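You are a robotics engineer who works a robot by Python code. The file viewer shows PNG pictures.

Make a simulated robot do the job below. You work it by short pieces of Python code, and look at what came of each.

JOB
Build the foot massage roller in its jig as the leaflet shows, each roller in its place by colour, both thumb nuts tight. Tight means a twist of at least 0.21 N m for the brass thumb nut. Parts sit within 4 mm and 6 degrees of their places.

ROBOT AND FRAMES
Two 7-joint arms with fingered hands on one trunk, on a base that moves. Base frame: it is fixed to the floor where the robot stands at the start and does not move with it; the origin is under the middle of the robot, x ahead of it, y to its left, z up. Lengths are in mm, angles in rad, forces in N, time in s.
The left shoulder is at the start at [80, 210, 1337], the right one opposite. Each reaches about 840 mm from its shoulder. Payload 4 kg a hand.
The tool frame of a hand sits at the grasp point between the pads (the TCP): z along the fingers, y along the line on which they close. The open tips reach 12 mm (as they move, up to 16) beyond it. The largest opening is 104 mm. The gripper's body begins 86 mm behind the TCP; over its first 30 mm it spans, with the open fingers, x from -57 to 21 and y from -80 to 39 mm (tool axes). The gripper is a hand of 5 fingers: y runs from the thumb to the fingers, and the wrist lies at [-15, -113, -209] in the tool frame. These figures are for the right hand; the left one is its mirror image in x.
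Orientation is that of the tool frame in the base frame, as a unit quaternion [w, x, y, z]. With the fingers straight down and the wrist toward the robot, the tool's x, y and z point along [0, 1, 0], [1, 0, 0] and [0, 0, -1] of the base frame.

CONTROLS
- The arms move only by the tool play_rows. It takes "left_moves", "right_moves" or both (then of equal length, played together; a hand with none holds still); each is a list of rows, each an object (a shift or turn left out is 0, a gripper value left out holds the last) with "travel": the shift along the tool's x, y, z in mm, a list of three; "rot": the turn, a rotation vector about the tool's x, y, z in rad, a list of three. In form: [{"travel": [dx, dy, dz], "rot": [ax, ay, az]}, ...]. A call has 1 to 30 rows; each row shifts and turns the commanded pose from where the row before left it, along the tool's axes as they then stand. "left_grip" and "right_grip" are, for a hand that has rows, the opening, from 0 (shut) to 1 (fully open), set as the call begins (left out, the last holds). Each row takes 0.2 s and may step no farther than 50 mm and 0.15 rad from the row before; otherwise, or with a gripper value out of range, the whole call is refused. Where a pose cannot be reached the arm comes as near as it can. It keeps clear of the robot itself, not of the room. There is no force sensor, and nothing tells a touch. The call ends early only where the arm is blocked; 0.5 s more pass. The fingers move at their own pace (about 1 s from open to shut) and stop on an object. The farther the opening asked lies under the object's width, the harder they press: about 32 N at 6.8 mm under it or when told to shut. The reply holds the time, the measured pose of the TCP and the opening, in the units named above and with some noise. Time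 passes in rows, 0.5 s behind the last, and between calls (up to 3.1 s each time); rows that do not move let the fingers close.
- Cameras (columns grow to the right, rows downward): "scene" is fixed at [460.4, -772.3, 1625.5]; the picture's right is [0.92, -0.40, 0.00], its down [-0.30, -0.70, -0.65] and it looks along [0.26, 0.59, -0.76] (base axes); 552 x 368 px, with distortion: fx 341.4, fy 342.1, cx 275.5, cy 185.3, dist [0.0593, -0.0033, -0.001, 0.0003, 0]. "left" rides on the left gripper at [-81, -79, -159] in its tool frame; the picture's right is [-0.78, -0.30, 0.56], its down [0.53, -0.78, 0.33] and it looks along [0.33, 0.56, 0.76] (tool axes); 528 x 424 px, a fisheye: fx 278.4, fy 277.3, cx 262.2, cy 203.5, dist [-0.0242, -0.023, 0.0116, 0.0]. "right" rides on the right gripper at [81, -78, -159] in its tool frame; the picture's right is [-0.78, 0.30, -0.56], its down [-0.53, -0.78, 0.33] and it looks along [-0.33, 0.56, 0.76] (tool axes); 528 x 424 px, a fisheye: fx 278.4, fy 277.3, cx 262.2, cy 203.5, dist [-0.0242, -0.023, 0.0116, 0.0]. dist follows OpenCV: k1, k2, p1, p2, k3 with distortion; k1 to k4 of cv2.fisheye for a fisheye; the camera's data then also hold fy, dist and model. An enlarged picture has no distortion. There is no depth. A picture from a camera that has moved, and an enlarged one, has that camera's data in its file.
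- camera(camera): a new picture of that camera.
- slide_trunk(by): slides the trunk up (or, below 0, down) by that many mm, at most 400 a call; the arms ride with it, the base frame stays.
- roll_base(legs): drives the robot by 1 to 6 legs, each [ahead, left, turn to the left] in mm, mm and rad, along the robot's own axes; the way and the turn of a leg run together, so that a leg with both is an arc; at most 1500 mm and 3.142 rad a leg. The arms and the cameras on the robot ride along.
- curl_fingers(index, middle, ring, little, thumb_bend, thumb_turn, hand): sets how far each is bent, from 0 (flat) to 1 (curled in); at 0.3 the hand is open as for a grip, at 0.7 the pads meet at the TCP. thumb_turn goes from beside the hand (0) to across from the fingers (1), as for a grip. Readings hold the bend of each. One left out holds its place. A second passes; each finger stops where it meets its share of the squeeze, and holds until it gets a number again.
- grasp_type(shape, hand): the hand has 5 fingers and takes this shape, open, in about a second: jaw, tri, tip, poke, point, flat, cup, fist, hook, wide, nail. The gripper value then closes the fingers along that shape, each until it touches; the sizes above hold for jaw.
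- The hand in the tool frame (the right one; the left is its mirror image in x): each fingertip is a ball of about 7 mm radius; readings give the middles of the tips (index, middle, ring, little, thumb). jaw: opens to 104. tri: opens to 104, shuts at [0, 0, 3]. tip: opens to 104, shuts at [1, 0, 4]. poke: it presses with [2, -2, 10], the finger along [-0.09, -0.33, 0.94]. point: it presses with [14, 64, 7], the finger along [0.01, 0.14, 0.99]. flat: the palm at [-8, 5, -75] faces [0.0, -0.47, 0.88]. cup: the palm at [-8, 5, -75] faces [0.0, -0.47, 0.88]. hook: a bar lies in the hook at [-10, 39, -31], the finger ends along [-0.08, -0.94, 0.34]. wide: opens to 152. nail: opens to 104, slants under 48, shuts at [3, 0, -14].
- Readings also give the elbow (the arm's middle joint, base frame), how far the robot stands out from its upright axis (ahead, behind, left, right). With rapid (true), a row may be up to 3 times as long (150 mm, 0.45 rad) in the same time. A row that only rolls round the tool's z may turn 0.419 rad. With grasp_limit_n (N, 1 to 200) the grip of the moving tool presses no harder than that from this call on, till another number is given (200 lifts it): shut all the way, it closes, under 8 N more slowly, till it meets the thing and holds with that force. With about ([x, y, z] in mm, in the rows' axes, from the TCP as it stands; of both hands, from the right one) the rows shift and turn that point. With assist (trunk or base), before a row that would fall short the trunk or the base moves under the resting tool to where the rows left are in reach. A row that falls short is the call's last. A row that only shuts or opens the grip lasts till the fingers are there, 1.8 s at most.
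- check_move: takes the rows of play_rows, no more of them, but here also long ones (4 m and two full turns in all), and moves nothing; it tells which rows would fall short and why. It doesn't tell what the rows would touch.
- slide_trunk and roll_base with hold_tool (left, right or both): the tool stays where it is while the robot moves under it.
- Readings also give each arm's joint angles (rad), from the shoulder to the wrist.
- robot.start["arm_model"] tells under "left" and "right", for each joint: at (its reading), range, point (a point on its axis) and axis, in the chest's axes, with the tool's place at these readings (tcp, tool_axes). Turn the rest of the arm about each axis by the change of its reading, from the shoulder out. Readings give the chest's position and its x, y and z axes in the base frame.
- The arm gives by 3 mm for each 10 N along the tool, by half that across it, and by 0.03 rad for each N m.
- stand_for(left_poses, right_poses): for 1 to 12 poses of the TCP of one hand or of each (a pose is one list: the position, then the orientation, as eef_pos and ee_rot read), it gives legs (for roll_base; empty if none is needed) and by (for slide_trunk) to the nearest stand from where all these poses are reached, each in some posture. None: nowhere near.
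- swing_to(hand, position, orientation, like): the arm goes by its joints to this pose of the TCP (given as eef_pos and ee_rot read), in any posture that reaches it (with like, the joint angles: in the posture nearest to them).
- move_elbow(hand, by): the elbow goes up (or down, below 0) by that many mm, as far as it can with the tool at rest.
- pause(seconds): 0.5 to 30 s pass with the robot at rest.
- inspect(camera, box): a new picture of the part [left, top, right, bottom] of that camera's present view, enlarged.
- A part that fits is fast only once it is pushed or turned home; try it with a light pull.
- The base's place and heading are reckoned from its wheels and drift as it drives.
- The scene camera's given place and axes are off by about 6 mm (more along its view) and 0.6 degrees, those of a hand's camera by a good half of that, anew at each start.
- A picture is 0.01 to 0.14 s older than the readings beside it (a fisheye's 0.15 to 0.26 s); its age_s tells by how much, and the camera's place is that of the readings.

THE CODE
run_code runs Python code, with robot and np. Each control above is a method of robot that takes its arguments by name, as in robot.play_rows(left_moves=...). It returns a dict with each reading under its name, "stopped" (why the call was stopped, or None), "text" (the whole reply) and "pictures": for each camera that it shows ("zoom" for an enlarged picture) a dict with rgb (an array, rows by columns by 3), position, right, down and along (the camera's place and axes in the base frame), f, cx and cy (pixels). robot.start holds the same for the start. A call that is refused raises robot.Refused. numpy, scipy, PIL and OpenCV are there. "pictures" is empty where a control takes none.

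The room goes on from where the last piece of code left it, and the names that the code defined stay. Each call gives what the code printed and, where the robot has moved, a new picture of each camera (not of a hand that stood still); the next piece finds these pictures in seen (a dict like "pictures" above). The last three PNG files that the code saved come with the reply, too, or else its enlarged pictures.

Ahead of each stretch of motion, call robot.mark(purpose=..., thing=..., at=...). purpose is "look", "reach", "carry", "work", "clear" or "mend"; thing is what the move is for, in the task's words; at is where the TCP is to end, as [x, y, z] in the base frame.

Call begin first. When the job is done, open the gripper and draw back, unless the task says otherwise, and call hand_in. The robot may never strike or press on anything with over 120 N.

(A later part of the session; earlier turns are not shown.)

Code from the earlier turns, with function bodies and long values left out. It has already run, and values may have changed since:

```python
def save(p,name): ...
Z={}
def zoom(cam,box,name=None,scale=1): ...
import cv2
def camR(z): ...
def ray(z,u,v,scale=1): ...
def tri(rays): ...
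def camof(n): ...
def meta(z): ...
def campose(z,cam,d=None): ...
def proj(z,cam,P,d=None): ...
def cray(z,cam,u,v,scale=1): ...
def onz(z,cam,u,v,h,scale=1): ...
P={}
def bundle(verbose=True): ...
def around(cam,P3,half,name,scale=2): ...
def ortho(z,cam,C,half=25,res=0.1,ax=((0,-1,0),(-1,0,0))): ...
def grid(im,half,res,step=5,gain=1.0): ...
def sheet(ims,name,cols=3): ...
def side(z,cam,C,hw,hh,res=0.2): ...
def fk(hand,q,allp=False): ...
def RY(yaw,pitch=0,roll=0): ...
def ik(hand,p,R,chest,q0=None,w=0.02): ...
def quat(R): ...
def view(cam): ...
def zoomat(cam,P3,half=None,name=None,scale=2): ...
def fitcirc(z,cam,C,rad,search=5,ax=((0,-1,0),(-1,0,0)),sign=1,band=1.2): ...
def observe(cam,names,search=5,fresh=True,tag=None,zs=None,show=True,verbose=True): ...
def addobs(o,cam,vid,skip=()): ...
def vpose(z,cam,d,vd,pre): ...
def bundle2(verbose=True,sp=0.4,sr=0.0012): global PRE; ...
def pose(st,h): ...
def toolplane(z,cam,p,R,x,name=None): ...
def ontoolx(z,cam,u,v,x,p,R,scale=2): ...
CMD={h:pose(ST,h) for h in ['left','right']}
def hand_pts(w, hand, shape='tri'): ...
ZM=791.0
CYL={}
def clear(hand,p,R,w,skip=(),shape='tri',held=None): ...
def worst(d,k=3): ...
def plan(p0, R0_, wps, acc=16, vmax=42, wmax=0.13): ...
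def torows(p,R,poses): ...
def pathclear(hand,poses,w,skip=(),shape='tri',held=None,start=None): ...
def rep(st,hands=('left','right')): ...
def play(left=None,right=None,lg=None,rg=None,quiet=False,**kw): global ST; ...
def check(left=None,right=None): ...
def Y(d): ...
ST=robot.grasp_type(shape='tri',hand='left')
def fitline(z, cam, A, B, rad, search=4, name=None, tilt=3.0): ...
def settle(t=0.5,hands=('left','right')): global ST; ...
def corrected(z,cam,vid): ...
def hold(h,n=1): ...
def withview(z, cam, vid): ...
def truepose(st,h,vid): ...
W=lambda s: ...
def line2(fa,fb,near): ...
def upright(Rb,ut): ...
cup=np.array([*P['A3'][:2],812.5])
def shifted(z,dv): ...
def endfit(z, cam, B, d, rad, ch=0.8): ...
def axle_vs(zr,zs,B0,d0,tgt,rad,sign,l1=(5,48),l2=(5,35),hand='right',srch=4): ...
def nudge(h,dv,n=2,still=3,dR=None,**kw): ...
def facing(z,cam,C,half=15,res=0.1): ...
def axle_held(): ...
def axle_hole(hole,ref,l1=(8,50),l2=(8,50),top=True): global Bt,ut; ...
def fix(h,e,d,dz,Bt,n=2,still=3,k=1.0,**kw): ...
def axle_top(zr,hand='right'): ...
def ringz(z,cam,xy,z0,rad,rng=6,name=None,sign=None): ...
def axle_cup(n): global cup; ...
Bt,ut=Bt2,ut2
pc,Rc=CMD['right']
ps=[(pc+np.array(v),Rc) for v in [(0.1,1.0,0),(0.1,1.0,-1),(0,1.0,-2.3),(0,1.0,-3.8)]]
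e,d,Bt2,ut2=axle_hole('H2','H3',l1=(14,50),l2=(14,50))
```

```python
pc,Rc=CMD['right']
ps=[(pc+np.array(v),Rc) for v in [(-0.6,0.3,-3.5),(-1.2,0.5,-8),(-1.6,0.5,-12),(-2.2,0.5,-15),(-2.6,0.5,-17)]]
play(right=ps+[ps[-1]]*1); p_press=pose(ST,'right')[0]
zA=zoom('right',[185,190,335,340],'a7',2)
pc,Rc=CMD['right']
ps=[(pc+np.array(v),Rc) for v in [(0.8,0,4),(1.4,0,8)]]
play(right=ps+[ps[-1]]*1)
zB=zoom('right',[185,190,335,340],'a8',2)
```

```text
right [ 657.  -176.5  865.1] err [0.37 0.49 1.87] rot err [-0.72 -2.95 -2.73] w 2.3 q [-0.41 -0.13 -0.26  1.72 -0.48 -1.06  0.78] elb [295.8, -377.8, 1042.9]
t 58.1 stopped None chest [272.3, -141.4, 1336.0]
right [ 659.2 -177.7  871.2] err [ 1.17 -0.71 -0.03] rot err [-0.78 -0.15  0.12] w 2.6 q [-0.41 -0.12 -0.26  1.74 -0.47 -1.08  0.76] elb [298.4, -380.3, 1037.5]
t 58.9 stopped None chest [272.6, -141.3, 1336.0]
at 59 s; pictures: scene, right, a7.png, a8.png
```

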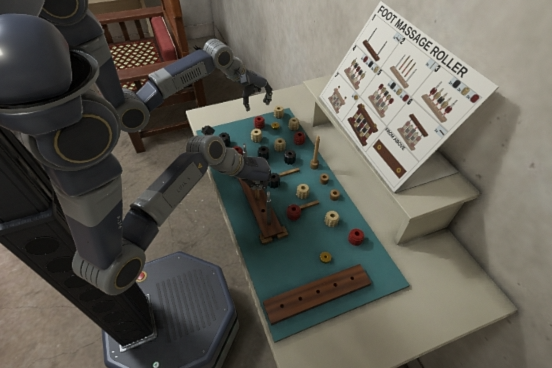

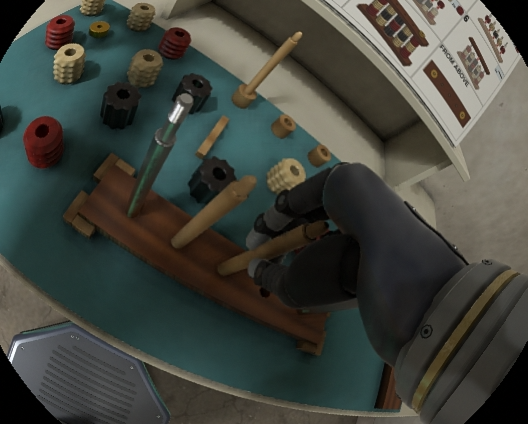

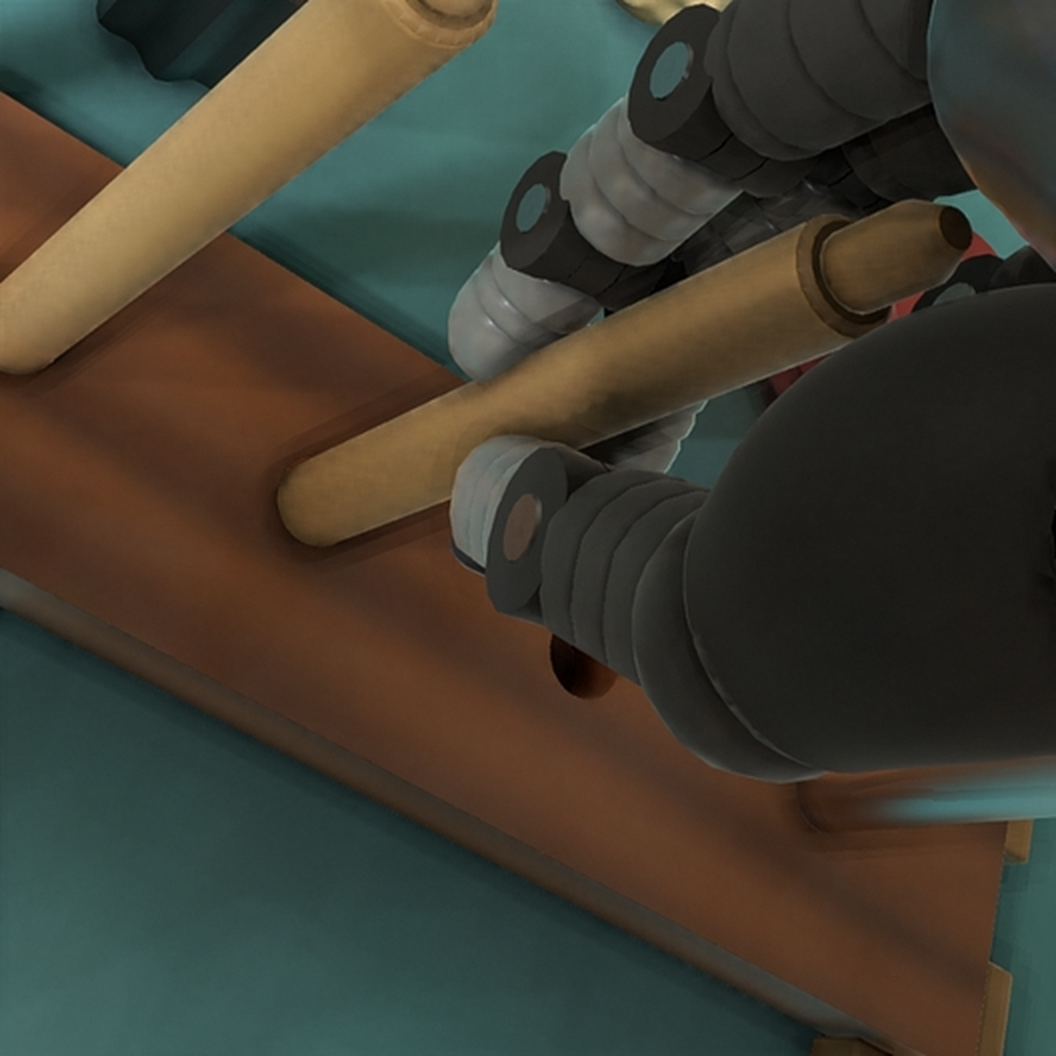

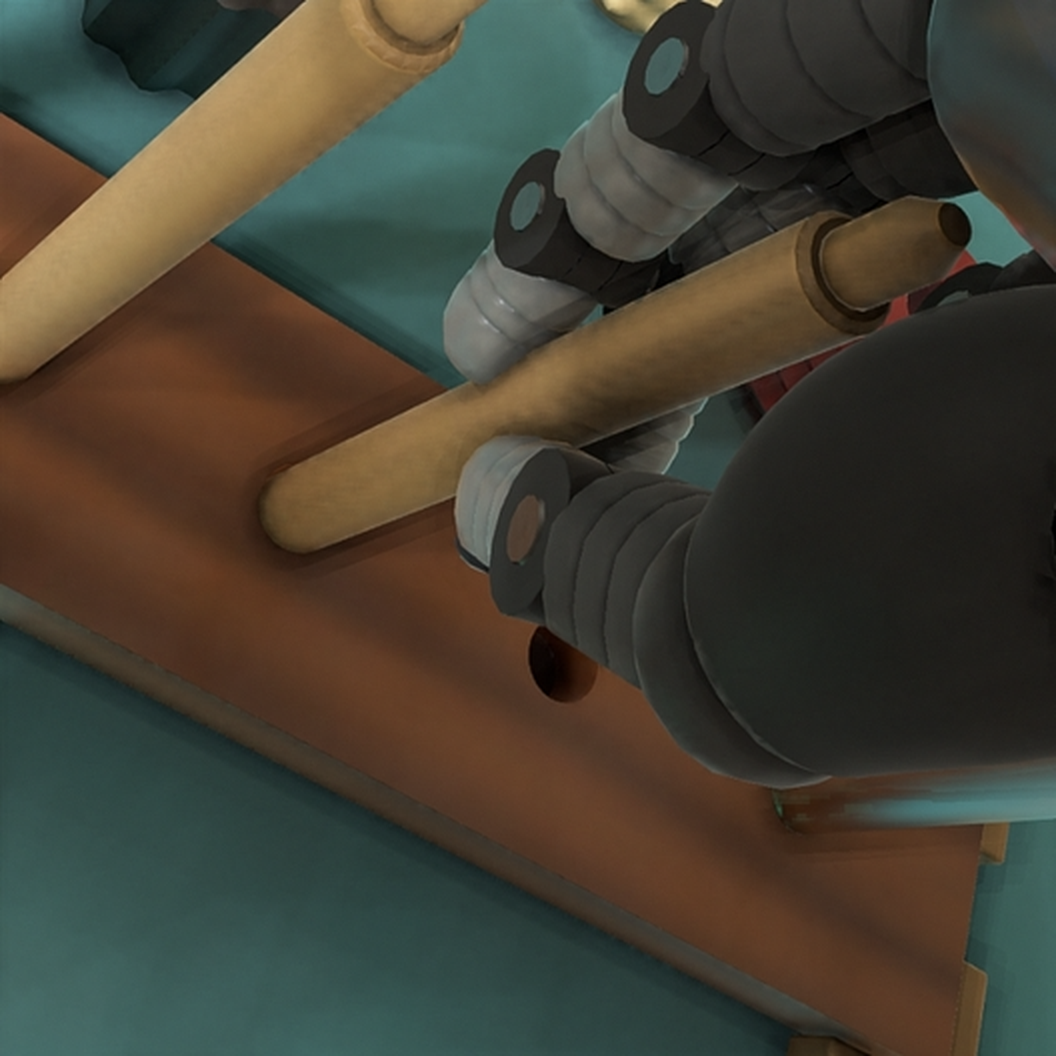

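```python
pc,Rc=CMD['right']
ps=[(pc+np.array(v),Rc) for v in [(-0.6,0,-4),(-1.0,0,-7.5)]]
play(right=ps,quiet=True)
robot.mark(purpose='clear',thing='wooden axle',at=[658,-181,955])
pc,Rc=CMD['right']
play(right=[(pc+[0.5,0,1.0],Rc)]*4,rg=34,grasp_limit_n=200)
CYL['X2']=(P['H2'][:2].copy(),6,ZM,931)
a=P['A1']+[0.6,0.3,0]
pc,Rc=CMD['right']
pr=plan(pc,Rc,[(pc+[1,-2,94],Y(0),42,22),([790,-165,952],Y(0),42,50),([a[0]-8,a[1]-38,875],Y(0),36,20),([a[0],a[1]-20,866],Y(0),20,8),([a[0]+0.8,a[1]+0.5,866],Y(0),14)])
print(len(pr),pathclear('right',pr,32))
def handgap(pl,pr,wl=58,wr=32):
    A,ra=hand_pts(wl,'left'); B,rb=hand_pts(wr,'right'); A=pl[0]+A@pl[1].T; B=pr[0]+B@pr[1].T
    return (np.linalg.norm(A[:,None]-B[None],axis=2)-ra[:,None]-rb[None]).min()
print('hands',min(handgap(CMD['left'],q) for q in pr))
```

```text
right [ 658.1 -177.4  863.5] err [ 0.57 -0.41 -1.23] rot err [-2.19 -1.57  0.08] w 29.9 q [-0.41 -0.13 -0.26  1.72 -0.48 -1.06  0.78] elb [300.0, -377.8, 1040.7]
t 61.5 stopped None chest [272.6, -141.4, 1336.0]
13 [('X2', 5.1), ('shelf', 7.9), ('A1', 8.2), ('leaflet', 24.6)]
hands 63.177043335289994
at 61 s; pictures: scene, right
```

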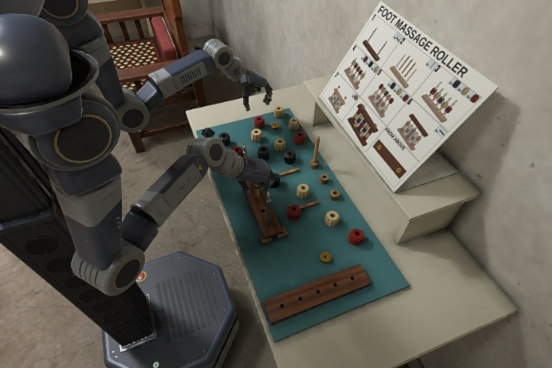

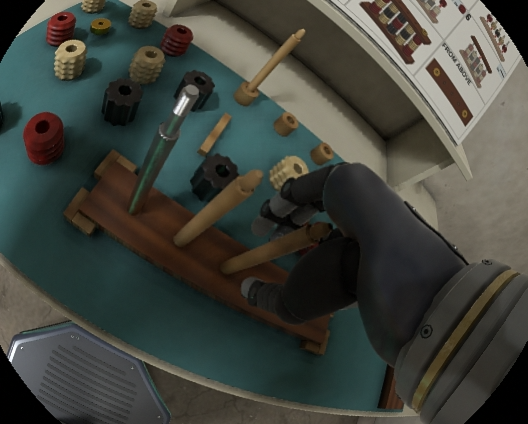

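```python
ZG=820.
oo=observe('left',['R1','C3','C4'],search=4,show=False)
pL,RL=pose(ST,'left'); off=CMD['left'][0]-pL; print(off)
r1=oo['R1'][2]
tl=np.r_[r1[:2],ZG]-Y(10)@[0,1.2,0]+off*[.5,.5,0]
pl=plan(*CMD['left'],[(tl,Y(10),22)])
print(tl,pathclear('left',pl,57))
pl=[CMD['left']]*(len(pr)-len(pl))+pl
robot.mark(purpose='reach',thing='wooden axle',at=[float(x) for x in pr[-1][0]])
play(left=pl,right=pr+[pr[-1]]*3,rg=32)
g=axle_cup('A1')
```

```text
left R1 d [ 1.29 -0.28] R 7.08 inl 0.69 sc 0.35 True
left C3 d [ 1.4  -0.58] R 6.79 inl 0.78 sc 0.35 True
left C4 d [ 1.38 -0.54] R 6.78 inl 0.88 sc 0.25 True
[ 1.13 -1.62 -1.9 ]
[795.36 143.82 820.  ] [('R1', 7.3), ('N1', 10.3), ('mat', 17.5), ('C1', 20.5)]
left [795.1 143.5 820.3] err [-0.26 -0.32  0.3 ] rot err [-0.25  2.82 -3.2 ] w 57.2 q [ 0.13  0.17  0.12  1.31  0.03 -0.84 -0.08] elb [386.1, 69.0, 1040.8]
right [ 888.9 -117.4  863.8] err [ 1.41 -3.03 -2.2 ] rot err [-2.83 -2.83 -2.83] w 30.5 q [-0.41  0.7  -0.19  0.74 -0.28 -0.9   0.7 ] elb [512.3, -284.9, 1097.5]
t 65.2 stopped None chest [274.4, -140.6, 1336.6]
target scene [ 887.34 -114.78  812.5 ] 13.695207897559502 0.6805555555555556 hand [ 886.87 -113.5   812.5 ] 13.885308527072652 0.6944444444444444
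r 6.049734697270588 5.900588417706547 sc 0.9440785595597141 0.9053921377118548 ends 3.467690317870373 -8.420463017808952
bottom-target [  0.07  -0.26 -24.48] tilt mrad [-0.01 -0.  ]
axle in tool [ 3.64 -1.97  0.78]
at 65 s; pictures: scene, right, left, a7.png, a9.png, v.png
```

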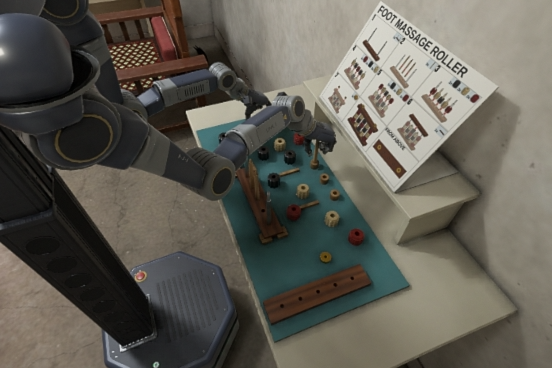

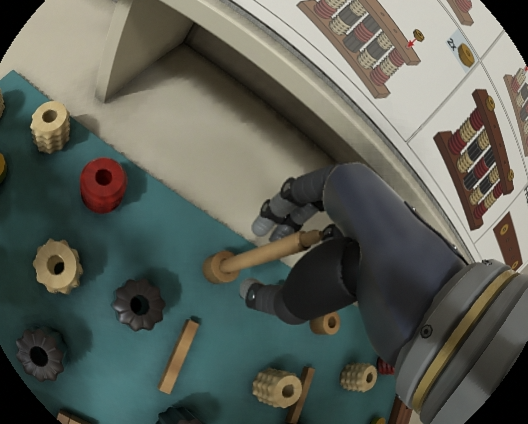

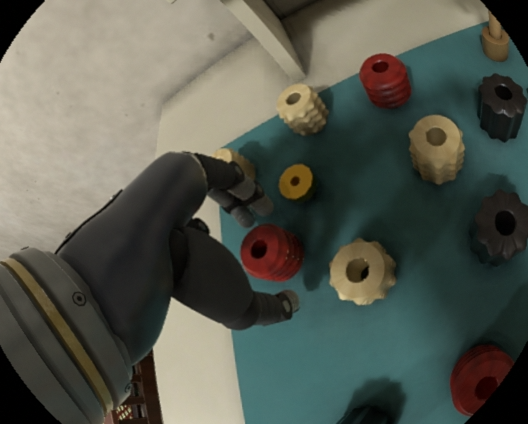

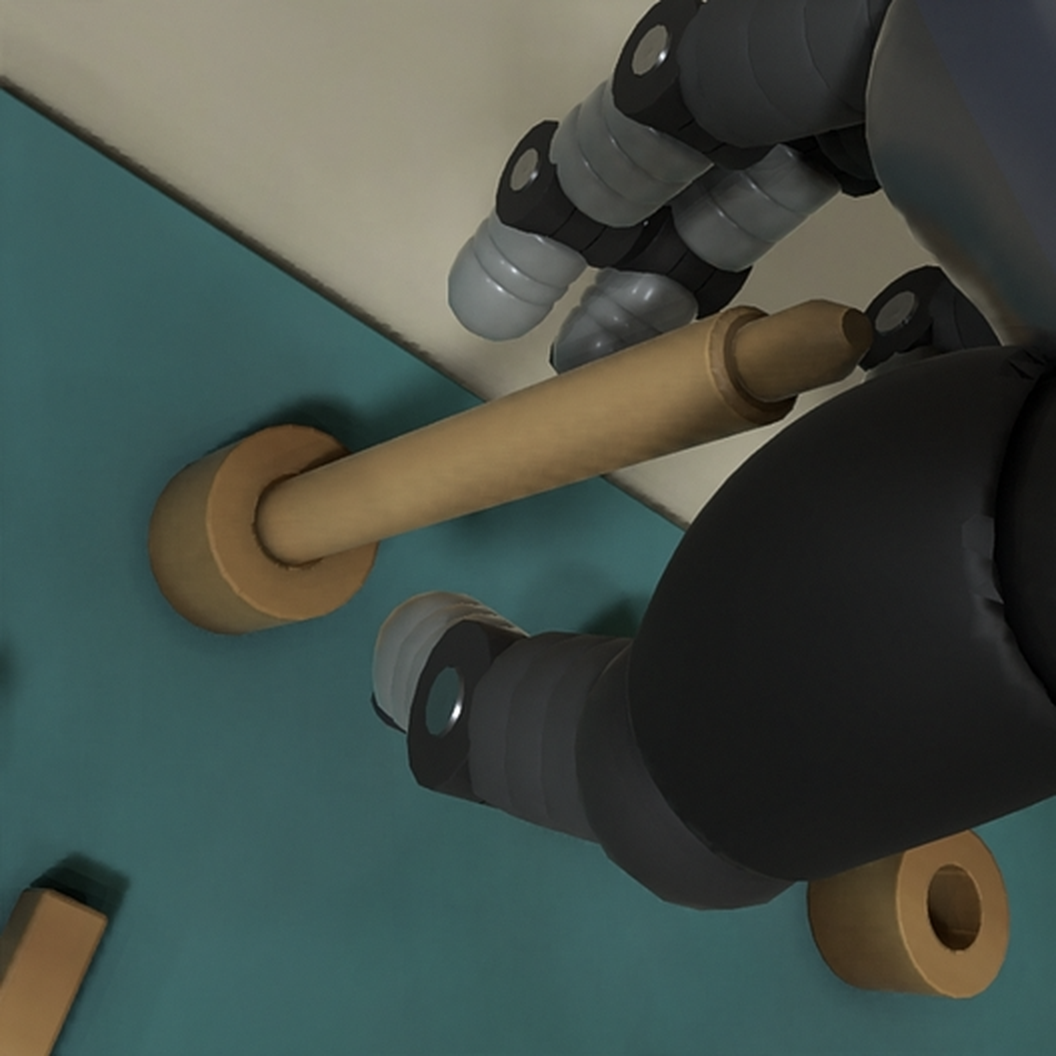

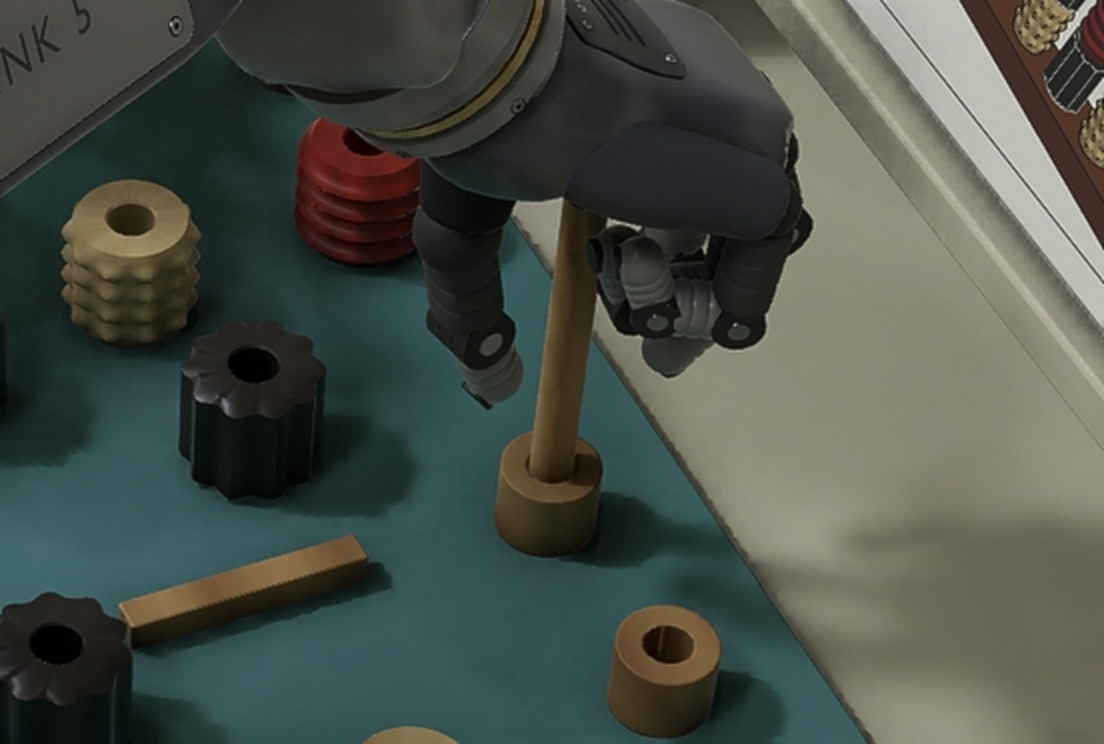

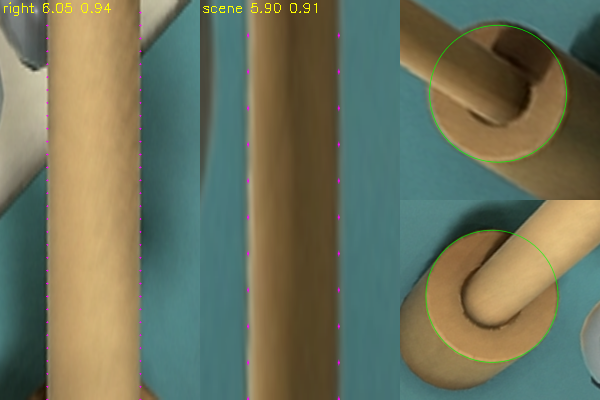

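```python
def roller_in_tool(h,n,ztop=826.5,fresh=False):
    p,R=pose(ST,h); z=zoom(h,[205,190,325,310],'b_'+h,1)
    C=p+R@[0,1,0]; C[2]=ztop
    Pw,rr,inl,sc,vis=fitcirc(z,h,C,6.8,6); print(h,n,'in tool',(Pw-p)@R,'R',round(rr,2),inl); return (Pw-p)@R,z,vis
gl,z,vis=roller_in_tool('left','R1')
p,R=pose(ST,'left')
z=zoom('left',[200,170,350,320],'a8',2)
ims=[facing(z,'left',p+R@np.array(ST['left_fingertips'][i]))[0] for i in (0,1,4)]
sheet(ims+[cv2.resize(vis,(300,300))],'v',4); print(ST['left_fingertips'])
```

```text
left R1 in tool [ 1.6   1.65 -6.2 ] R 6.82 0.7361111111111112
[[-7.8, 37.2, 3.9], [9.5, 36.3, 4.4], [24.9, -7.0, -54.5], [35.8, -8.4, -62.1], [0.2, -36.9, 3.6]]
at 65 s; pictures: b_left.png, a8.png, v.png
```

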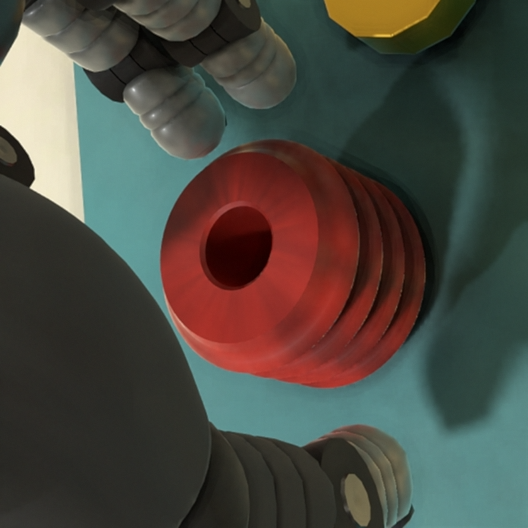

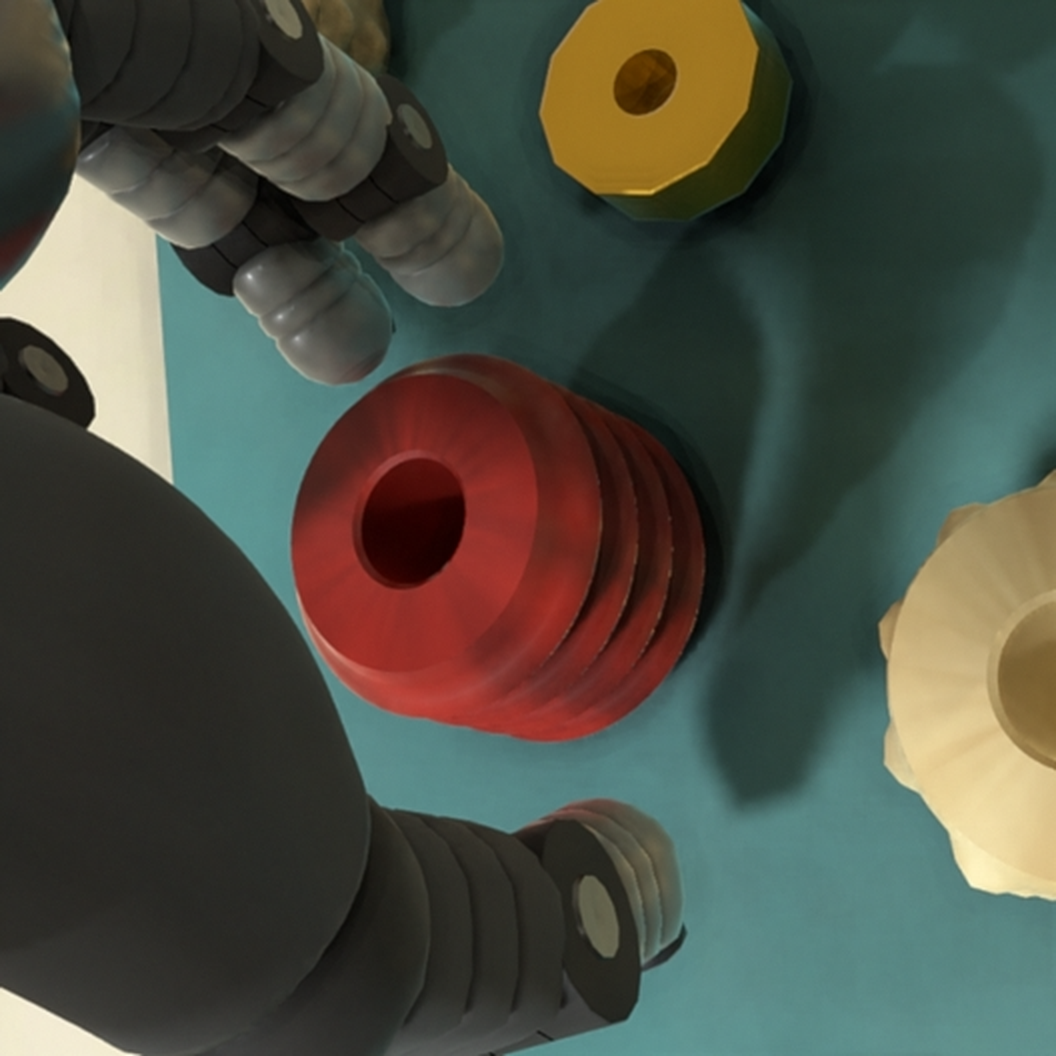

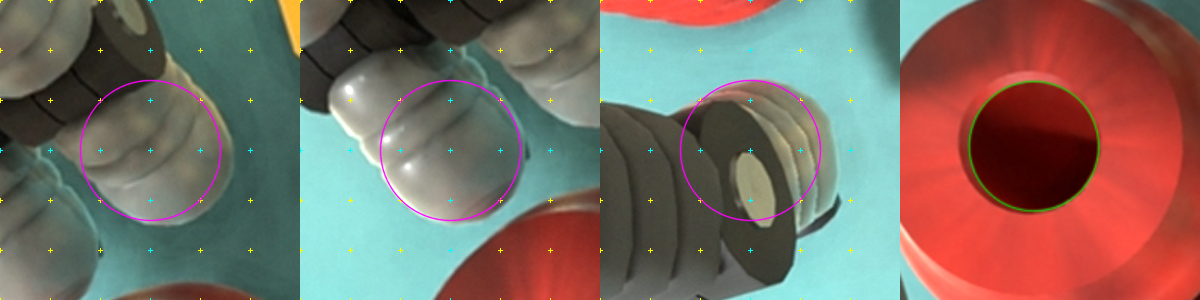

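```python
pc,Rc=CMD['right']; t=pc+[-0.8,3.0,1.5]
play(left=hold('left',9),right=[(t,Rc)]*9,lg=0,rg=0,grasp_limit_n=6)
print(ST['right_fingertips'],ST['right_bend']); print(ST['left_fingertips'],ST['left_bend'])
zr=zoom('right',[185,180,345,340],'a7',2)
gl,z,vis=roller_in_tool('left','R1')
```

```text
left [795.1 143.5 820.3] err [-0.26 -0.32  0.3 ] rot err [-0.25  2.82 -3.2 ] w 32.7 q [ 0.13  0.17  0.12  1.31  0.03 -0.84 -0.08] elb [386.1, 69.0, 1040.8]
right [ 887.5 -114.4  867.6] err [ 0.81 -3.03  0.1 ] rot err [-2.83 -2.83 -2.83] w 0.8 q [-0.41  0.7  -0.19  0.75 -0.28 -0.91  0.7 ] elb [515.0, -285.7, 1095.4]
t 67.5 stopped None chest [274.4, -140.6, 1336.6]
[[9.8, 9.7, 3.5], [-9.1, 8.1, 4.7], [-24.9, -5.9, -63.4], [-37.2, -6.1, -67.9], [0.7, -9.4, 3.3]] [0.67, 0.69, 1.0, 1.0, 0.7, 1.0]
[[-8.3, 21.4, 4.5], [8.9, 23.4, 3.6], [24.8, -5.9, -62.4], [36.6, -7.6, -67.8], [-0.6, -25.3, 2.2]] [0.59, 0.58, 1.0, 1.0, 0.57, 1.0]
left R1 in tool [ 2.66 -2.63 -6.19] R 6.82 0.7083333333333334
at 67 s; pictures: scene, right, left, a7.png, b_left.png
```

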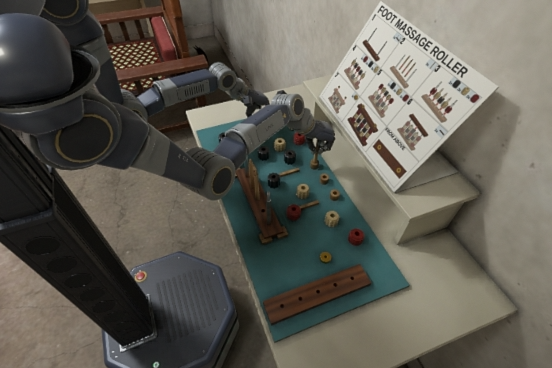

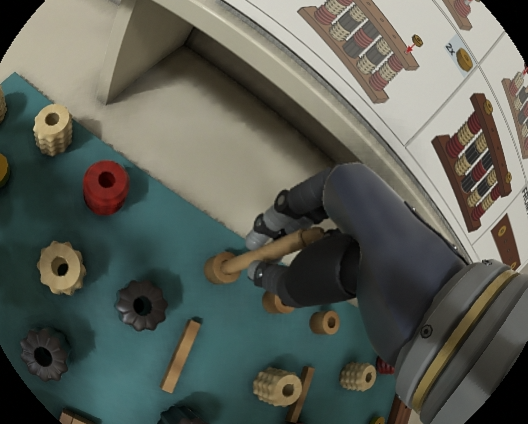

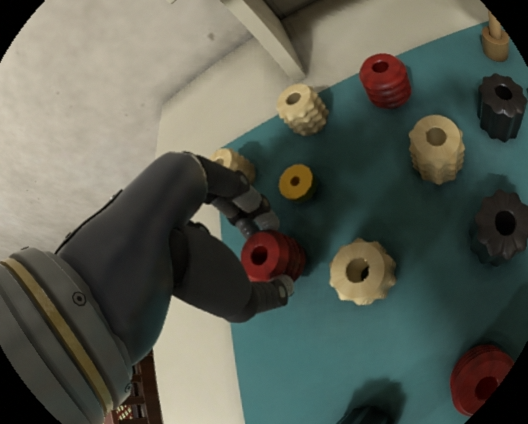

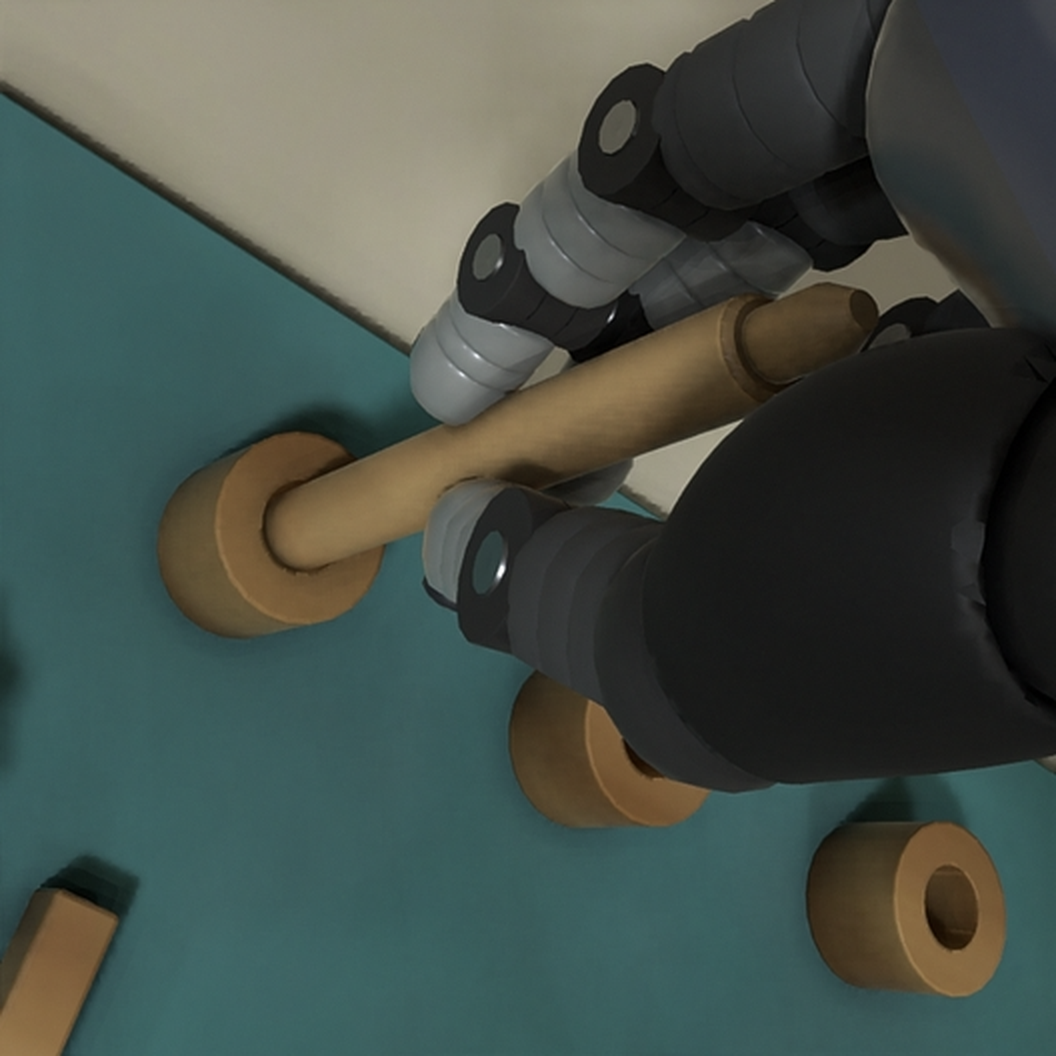

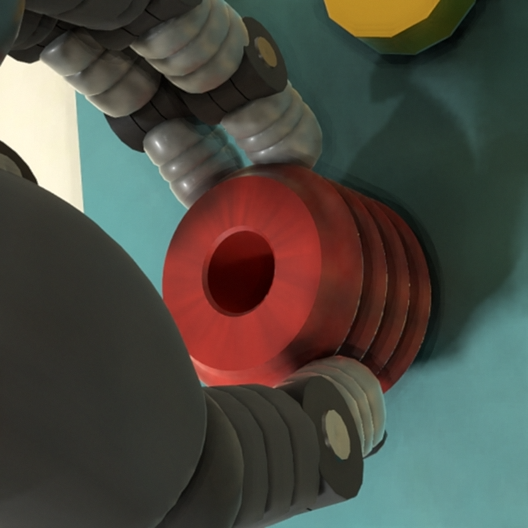

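```python
p,R=pose(ST,'right'); zs=zoomat('scene',cup+[0,0,35],46)
B,d,a_,sh=axle_vs(zr,zs,cup+[0,0,-22],np.array([0.02,0.01,1.]),cup,14,-1,l1=(82,118),l2=(36,55))
B=B+d*(790.5-B[2])/d[2]; Bt=(B-sh-p)@R; ut=d@R; print(Bt,ut*1000)
Bt[2]=76.5
CYL.pop('A1',None)
Rn=upright(Y(42),ut); h=P['H3']; pt=h+[0,0,8]-Rn@Bt
pc,Rc=CMD['right']
p1=plan(pc,Rc,[(pc+[-1,0,28],Rc,12)])
p2=plan(*p1[-1],[(pc+[-30,-3,37],Rc,22,12),([790,-180,960],upright(Y(20),ut),42,40),(pt+[45,6,72],Rn,42,20),(pt+[0,0,70],Rn,30,22),(pt,Rn,16)],acc=13)
pr=p1+p2
print(pt,len(pr),pathclear('right',pr,6,skip=['A1cup','mat'],held=axle_held()))
print(worst(clear('right',pt-[0,0,26],Rn,32)))
check(right=pr)
```

```text
target scene [ 887.33 -114.79  812.5 ] 13.704111928713642 0.6805555555555556 hand [ 886.8  -114.88  812.5 ] 13.915628291495338 0.7083333333333334
r 5.906073296393466 5.905438051297024 sc 0.8736605258901309 0.9049048907975237 ends 2.77763178269896 -7.2451336496915495
bottom-target [ -0.42  -1.34 -24.23] tilt mrad [28.3  11.38]
[-1.58 -1.27 77.1 ] [   8.64   31.1  -999.48]
[ 656.49 -225.06  891.42] 19 [('shelf', 1.8), ('rail', 6.9), ('SRt', 8.5), ('X2', 12.0)]
[('SR', 6.9), ('SRt', 7.6), ('X2', 11.6)]
every row is in reach
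right fingertips at the last pose, as now bent (base frame): [[658.0, -211.0, 888.0], [670.0, -227.0, 888.0], [669.0, -250.0, 954.0], [676.0, -260.0, 959.0], [651.0, -232.0, 889.0]]
at 67 s; pictures: scene, v.png
```

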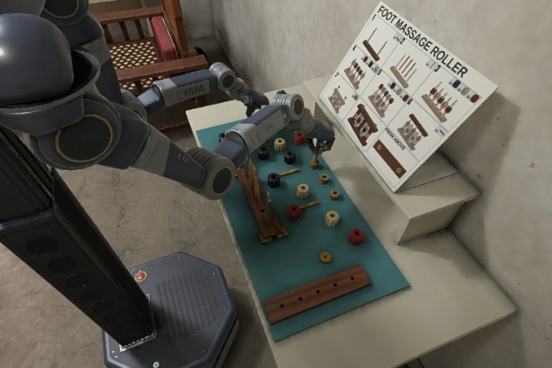

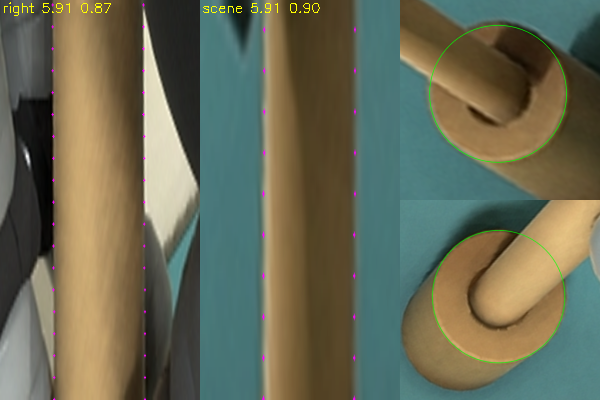

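```python
p1=plan(pc,Rc,[(pc+[-1.5,0,27],Rc,12)])
p2=plan(*p1[-1],[(pc+[-32,-3,35],Rc,22,12),([790,-180,960],upright(Y(20),ut),42,40),(pt+[45,6,72],Rn,42,20),(pt+[0,0,70],Rn,30,22),(pt,Rn,16)],acc=13)
pr=p1+p2
robot.mark(purpose='carry',thing='wooden axle',at=[float(x) for x in pt])
play(right=pr+[pr[-1]]*3)
print(ST['right_fingertips'])
e,d,Bt2,ut2=axle_hole('H3','self')
```

```text
right [ 657.  -226.   893.7] err [ 0.51 -0.94  2.28] rot err [-3.27  2.3  -0.92] w 0.8 q [-0.03 -0.15 -0.11  1.84  0.39 -1.15 -0.67] elb [284.0, -356.5, 1042.8]
t 71.8 stopped None chest [271.8, -141.5, 1337.1]
[[8.3, 10.4, 3.8], [-9.1, 8.1, 4.7], [-24.4, -3.9, -65.8], [-36.0, -5.3, -70.9], [0.8, -7.6, 2.9]]
ref [ 658.6  -225.44  806.91] 0.7361111111111112 shift [-1.94 -1.87  0.  ] 0.5833333333333334 r 6.01 6.02 sc 0.96 0.89 ends -0.41 0.18
bottom-hole [-2.67 -1.3  10.15] tilt mrad [13.28 12.54] in tool [-0.34 -0.68 76.65] [   8.2    45.45 -998.93]
at 72 s; pictures: scene, right, a7.png, a9.png, v.png
```

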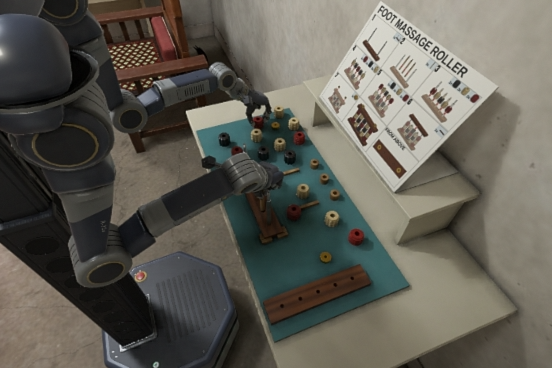

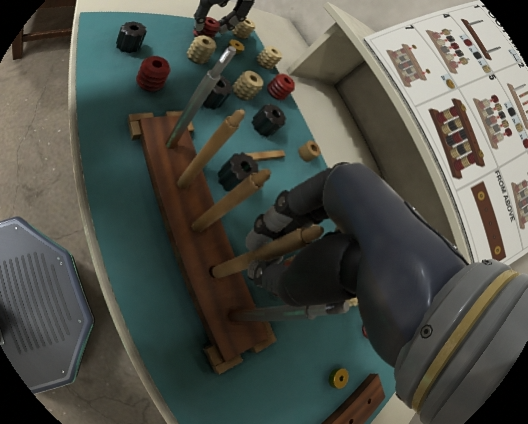

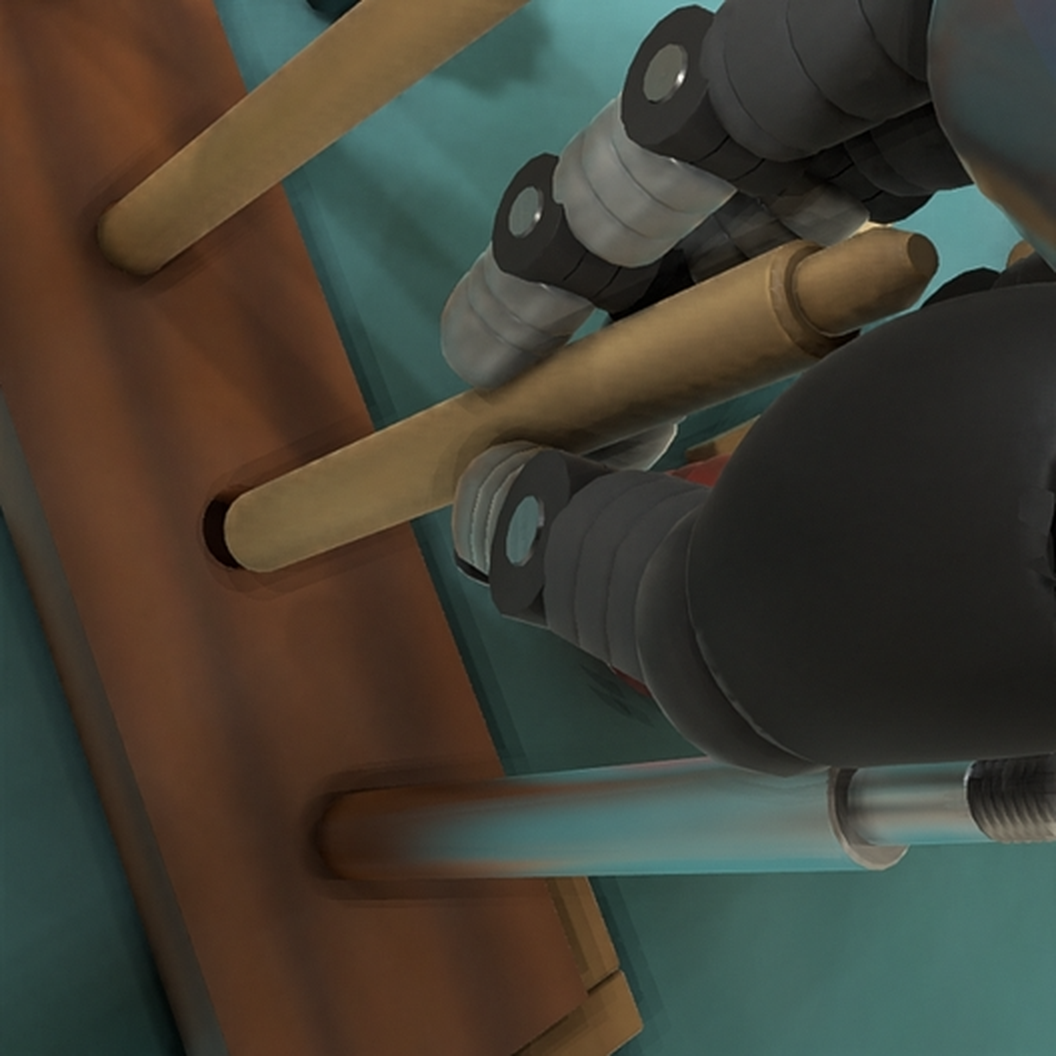

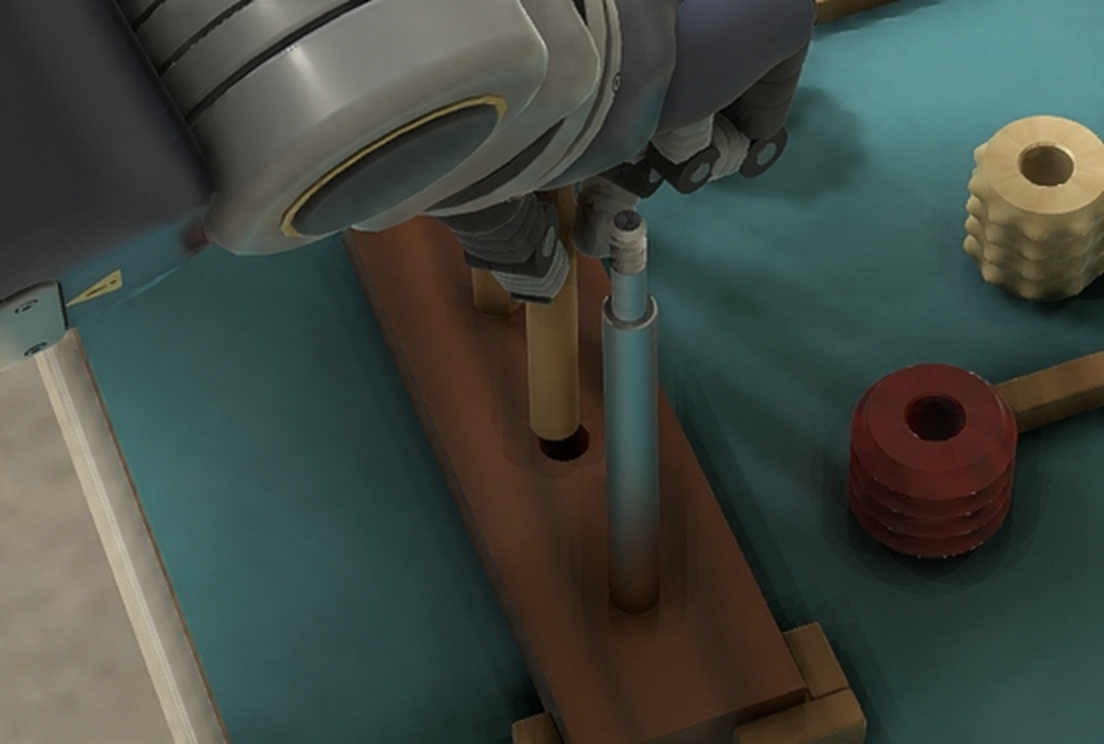

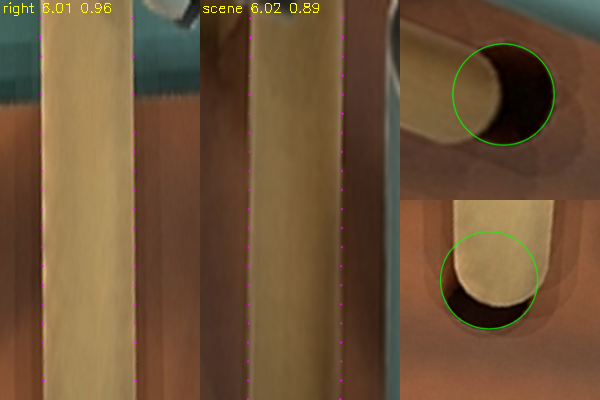

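```python
Bt,ut=Bt2,ut2
def rodrefs(zr):
    out=[]
    for n in ['H2','SR']:
        A=np.r_[P[n][:2],812.]; f=fitline(zr,'right',A,A+[0,0,35],6,4,tilt=1.5); out.append((f['n'],f['A']))
    return out
sh0=np.array([-1.94,-1.87,0]); REF=rodrefs(shifted(Z['a7'],sh0)); T3=np.array([658.66,-225.3,806.9])
def axle_h3(l=(10,45)):
    p,R=pose(ST,'right')
    zr=zoom('right',[185,190,335,340],'a7',2); zs=zoomat('scene',P['H3']+[0,0,25],46,'a9')
    cur=rodrefs(shifted(zr,sh0))
    A=np.array([c[0][:2] for c in cur]+[[.15,0],[0,.15]]); b=np.array([c[0]@(r_[1]-c[1]) for c,r_ in zip(cur,REF)]+[0,0])
    sh=sh0+np.r_[np.linalg.lstsq(A,b,rcond=None)[0],0]; zr=shifted(zr,sh); B0=p+sh+R@Bt; d0=R@ut
    f1=fitline(zr,'right',B0+d0*l[0],B0+d0*l[1],6,4); f2=fitline(zs,'scene',B0+d0*l[0],B0+d0*l[1],6,4)
    B,d=line2(f1,f2,B0); e1=endfit(zr,'right',B,d,6); e2=endfit(zs,'scene',B,d,6); B=B+d*(e1+e2)/2
    print('shift',sh,b,'ends',e1,e2,'sc',f1['sc'],f2['sc']); print('bottom-hole',B-T3,'tilt',d[:2]*1000,'in tool',(B-sh-p)@R,d@R*1000)
    return B-T3,d,(B-sh-p)@R,d@R
fix('right',e,d,-(e[2]-1.5),Bt,n=3)
e,d,Bt2,ut2=axle_h3()
```

```text
right [ 658.1 -226.5  885.2] err [-0.04 -1.79  2.48] rot err [-3.61  3.64 -2.81] w 0.8 q [-0.02 -0.16 -0.1   1.81  0.41 -1.1  -0.7 ] elb [280.0, -355.8, 1046.2]
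t 73.1 stopped None chest [271.8, -141.5, 1337.1]
shift [-2.04  0.49  0.  ] [-2.3  -2.15  0.    0.  ] ends -0.09152025963018144 0.3928543040514154 sc 0.958503980376391 0.9073781149165194
bottom-hole [-1.16 -1.03  1.85] tilt [2.42 3.04] in tool [-1.87 -2.52 76.4 ] [   9.47   48.05 -998.8 ]
at 73 s; pictures: scene, right, a7.png, a9.png
```

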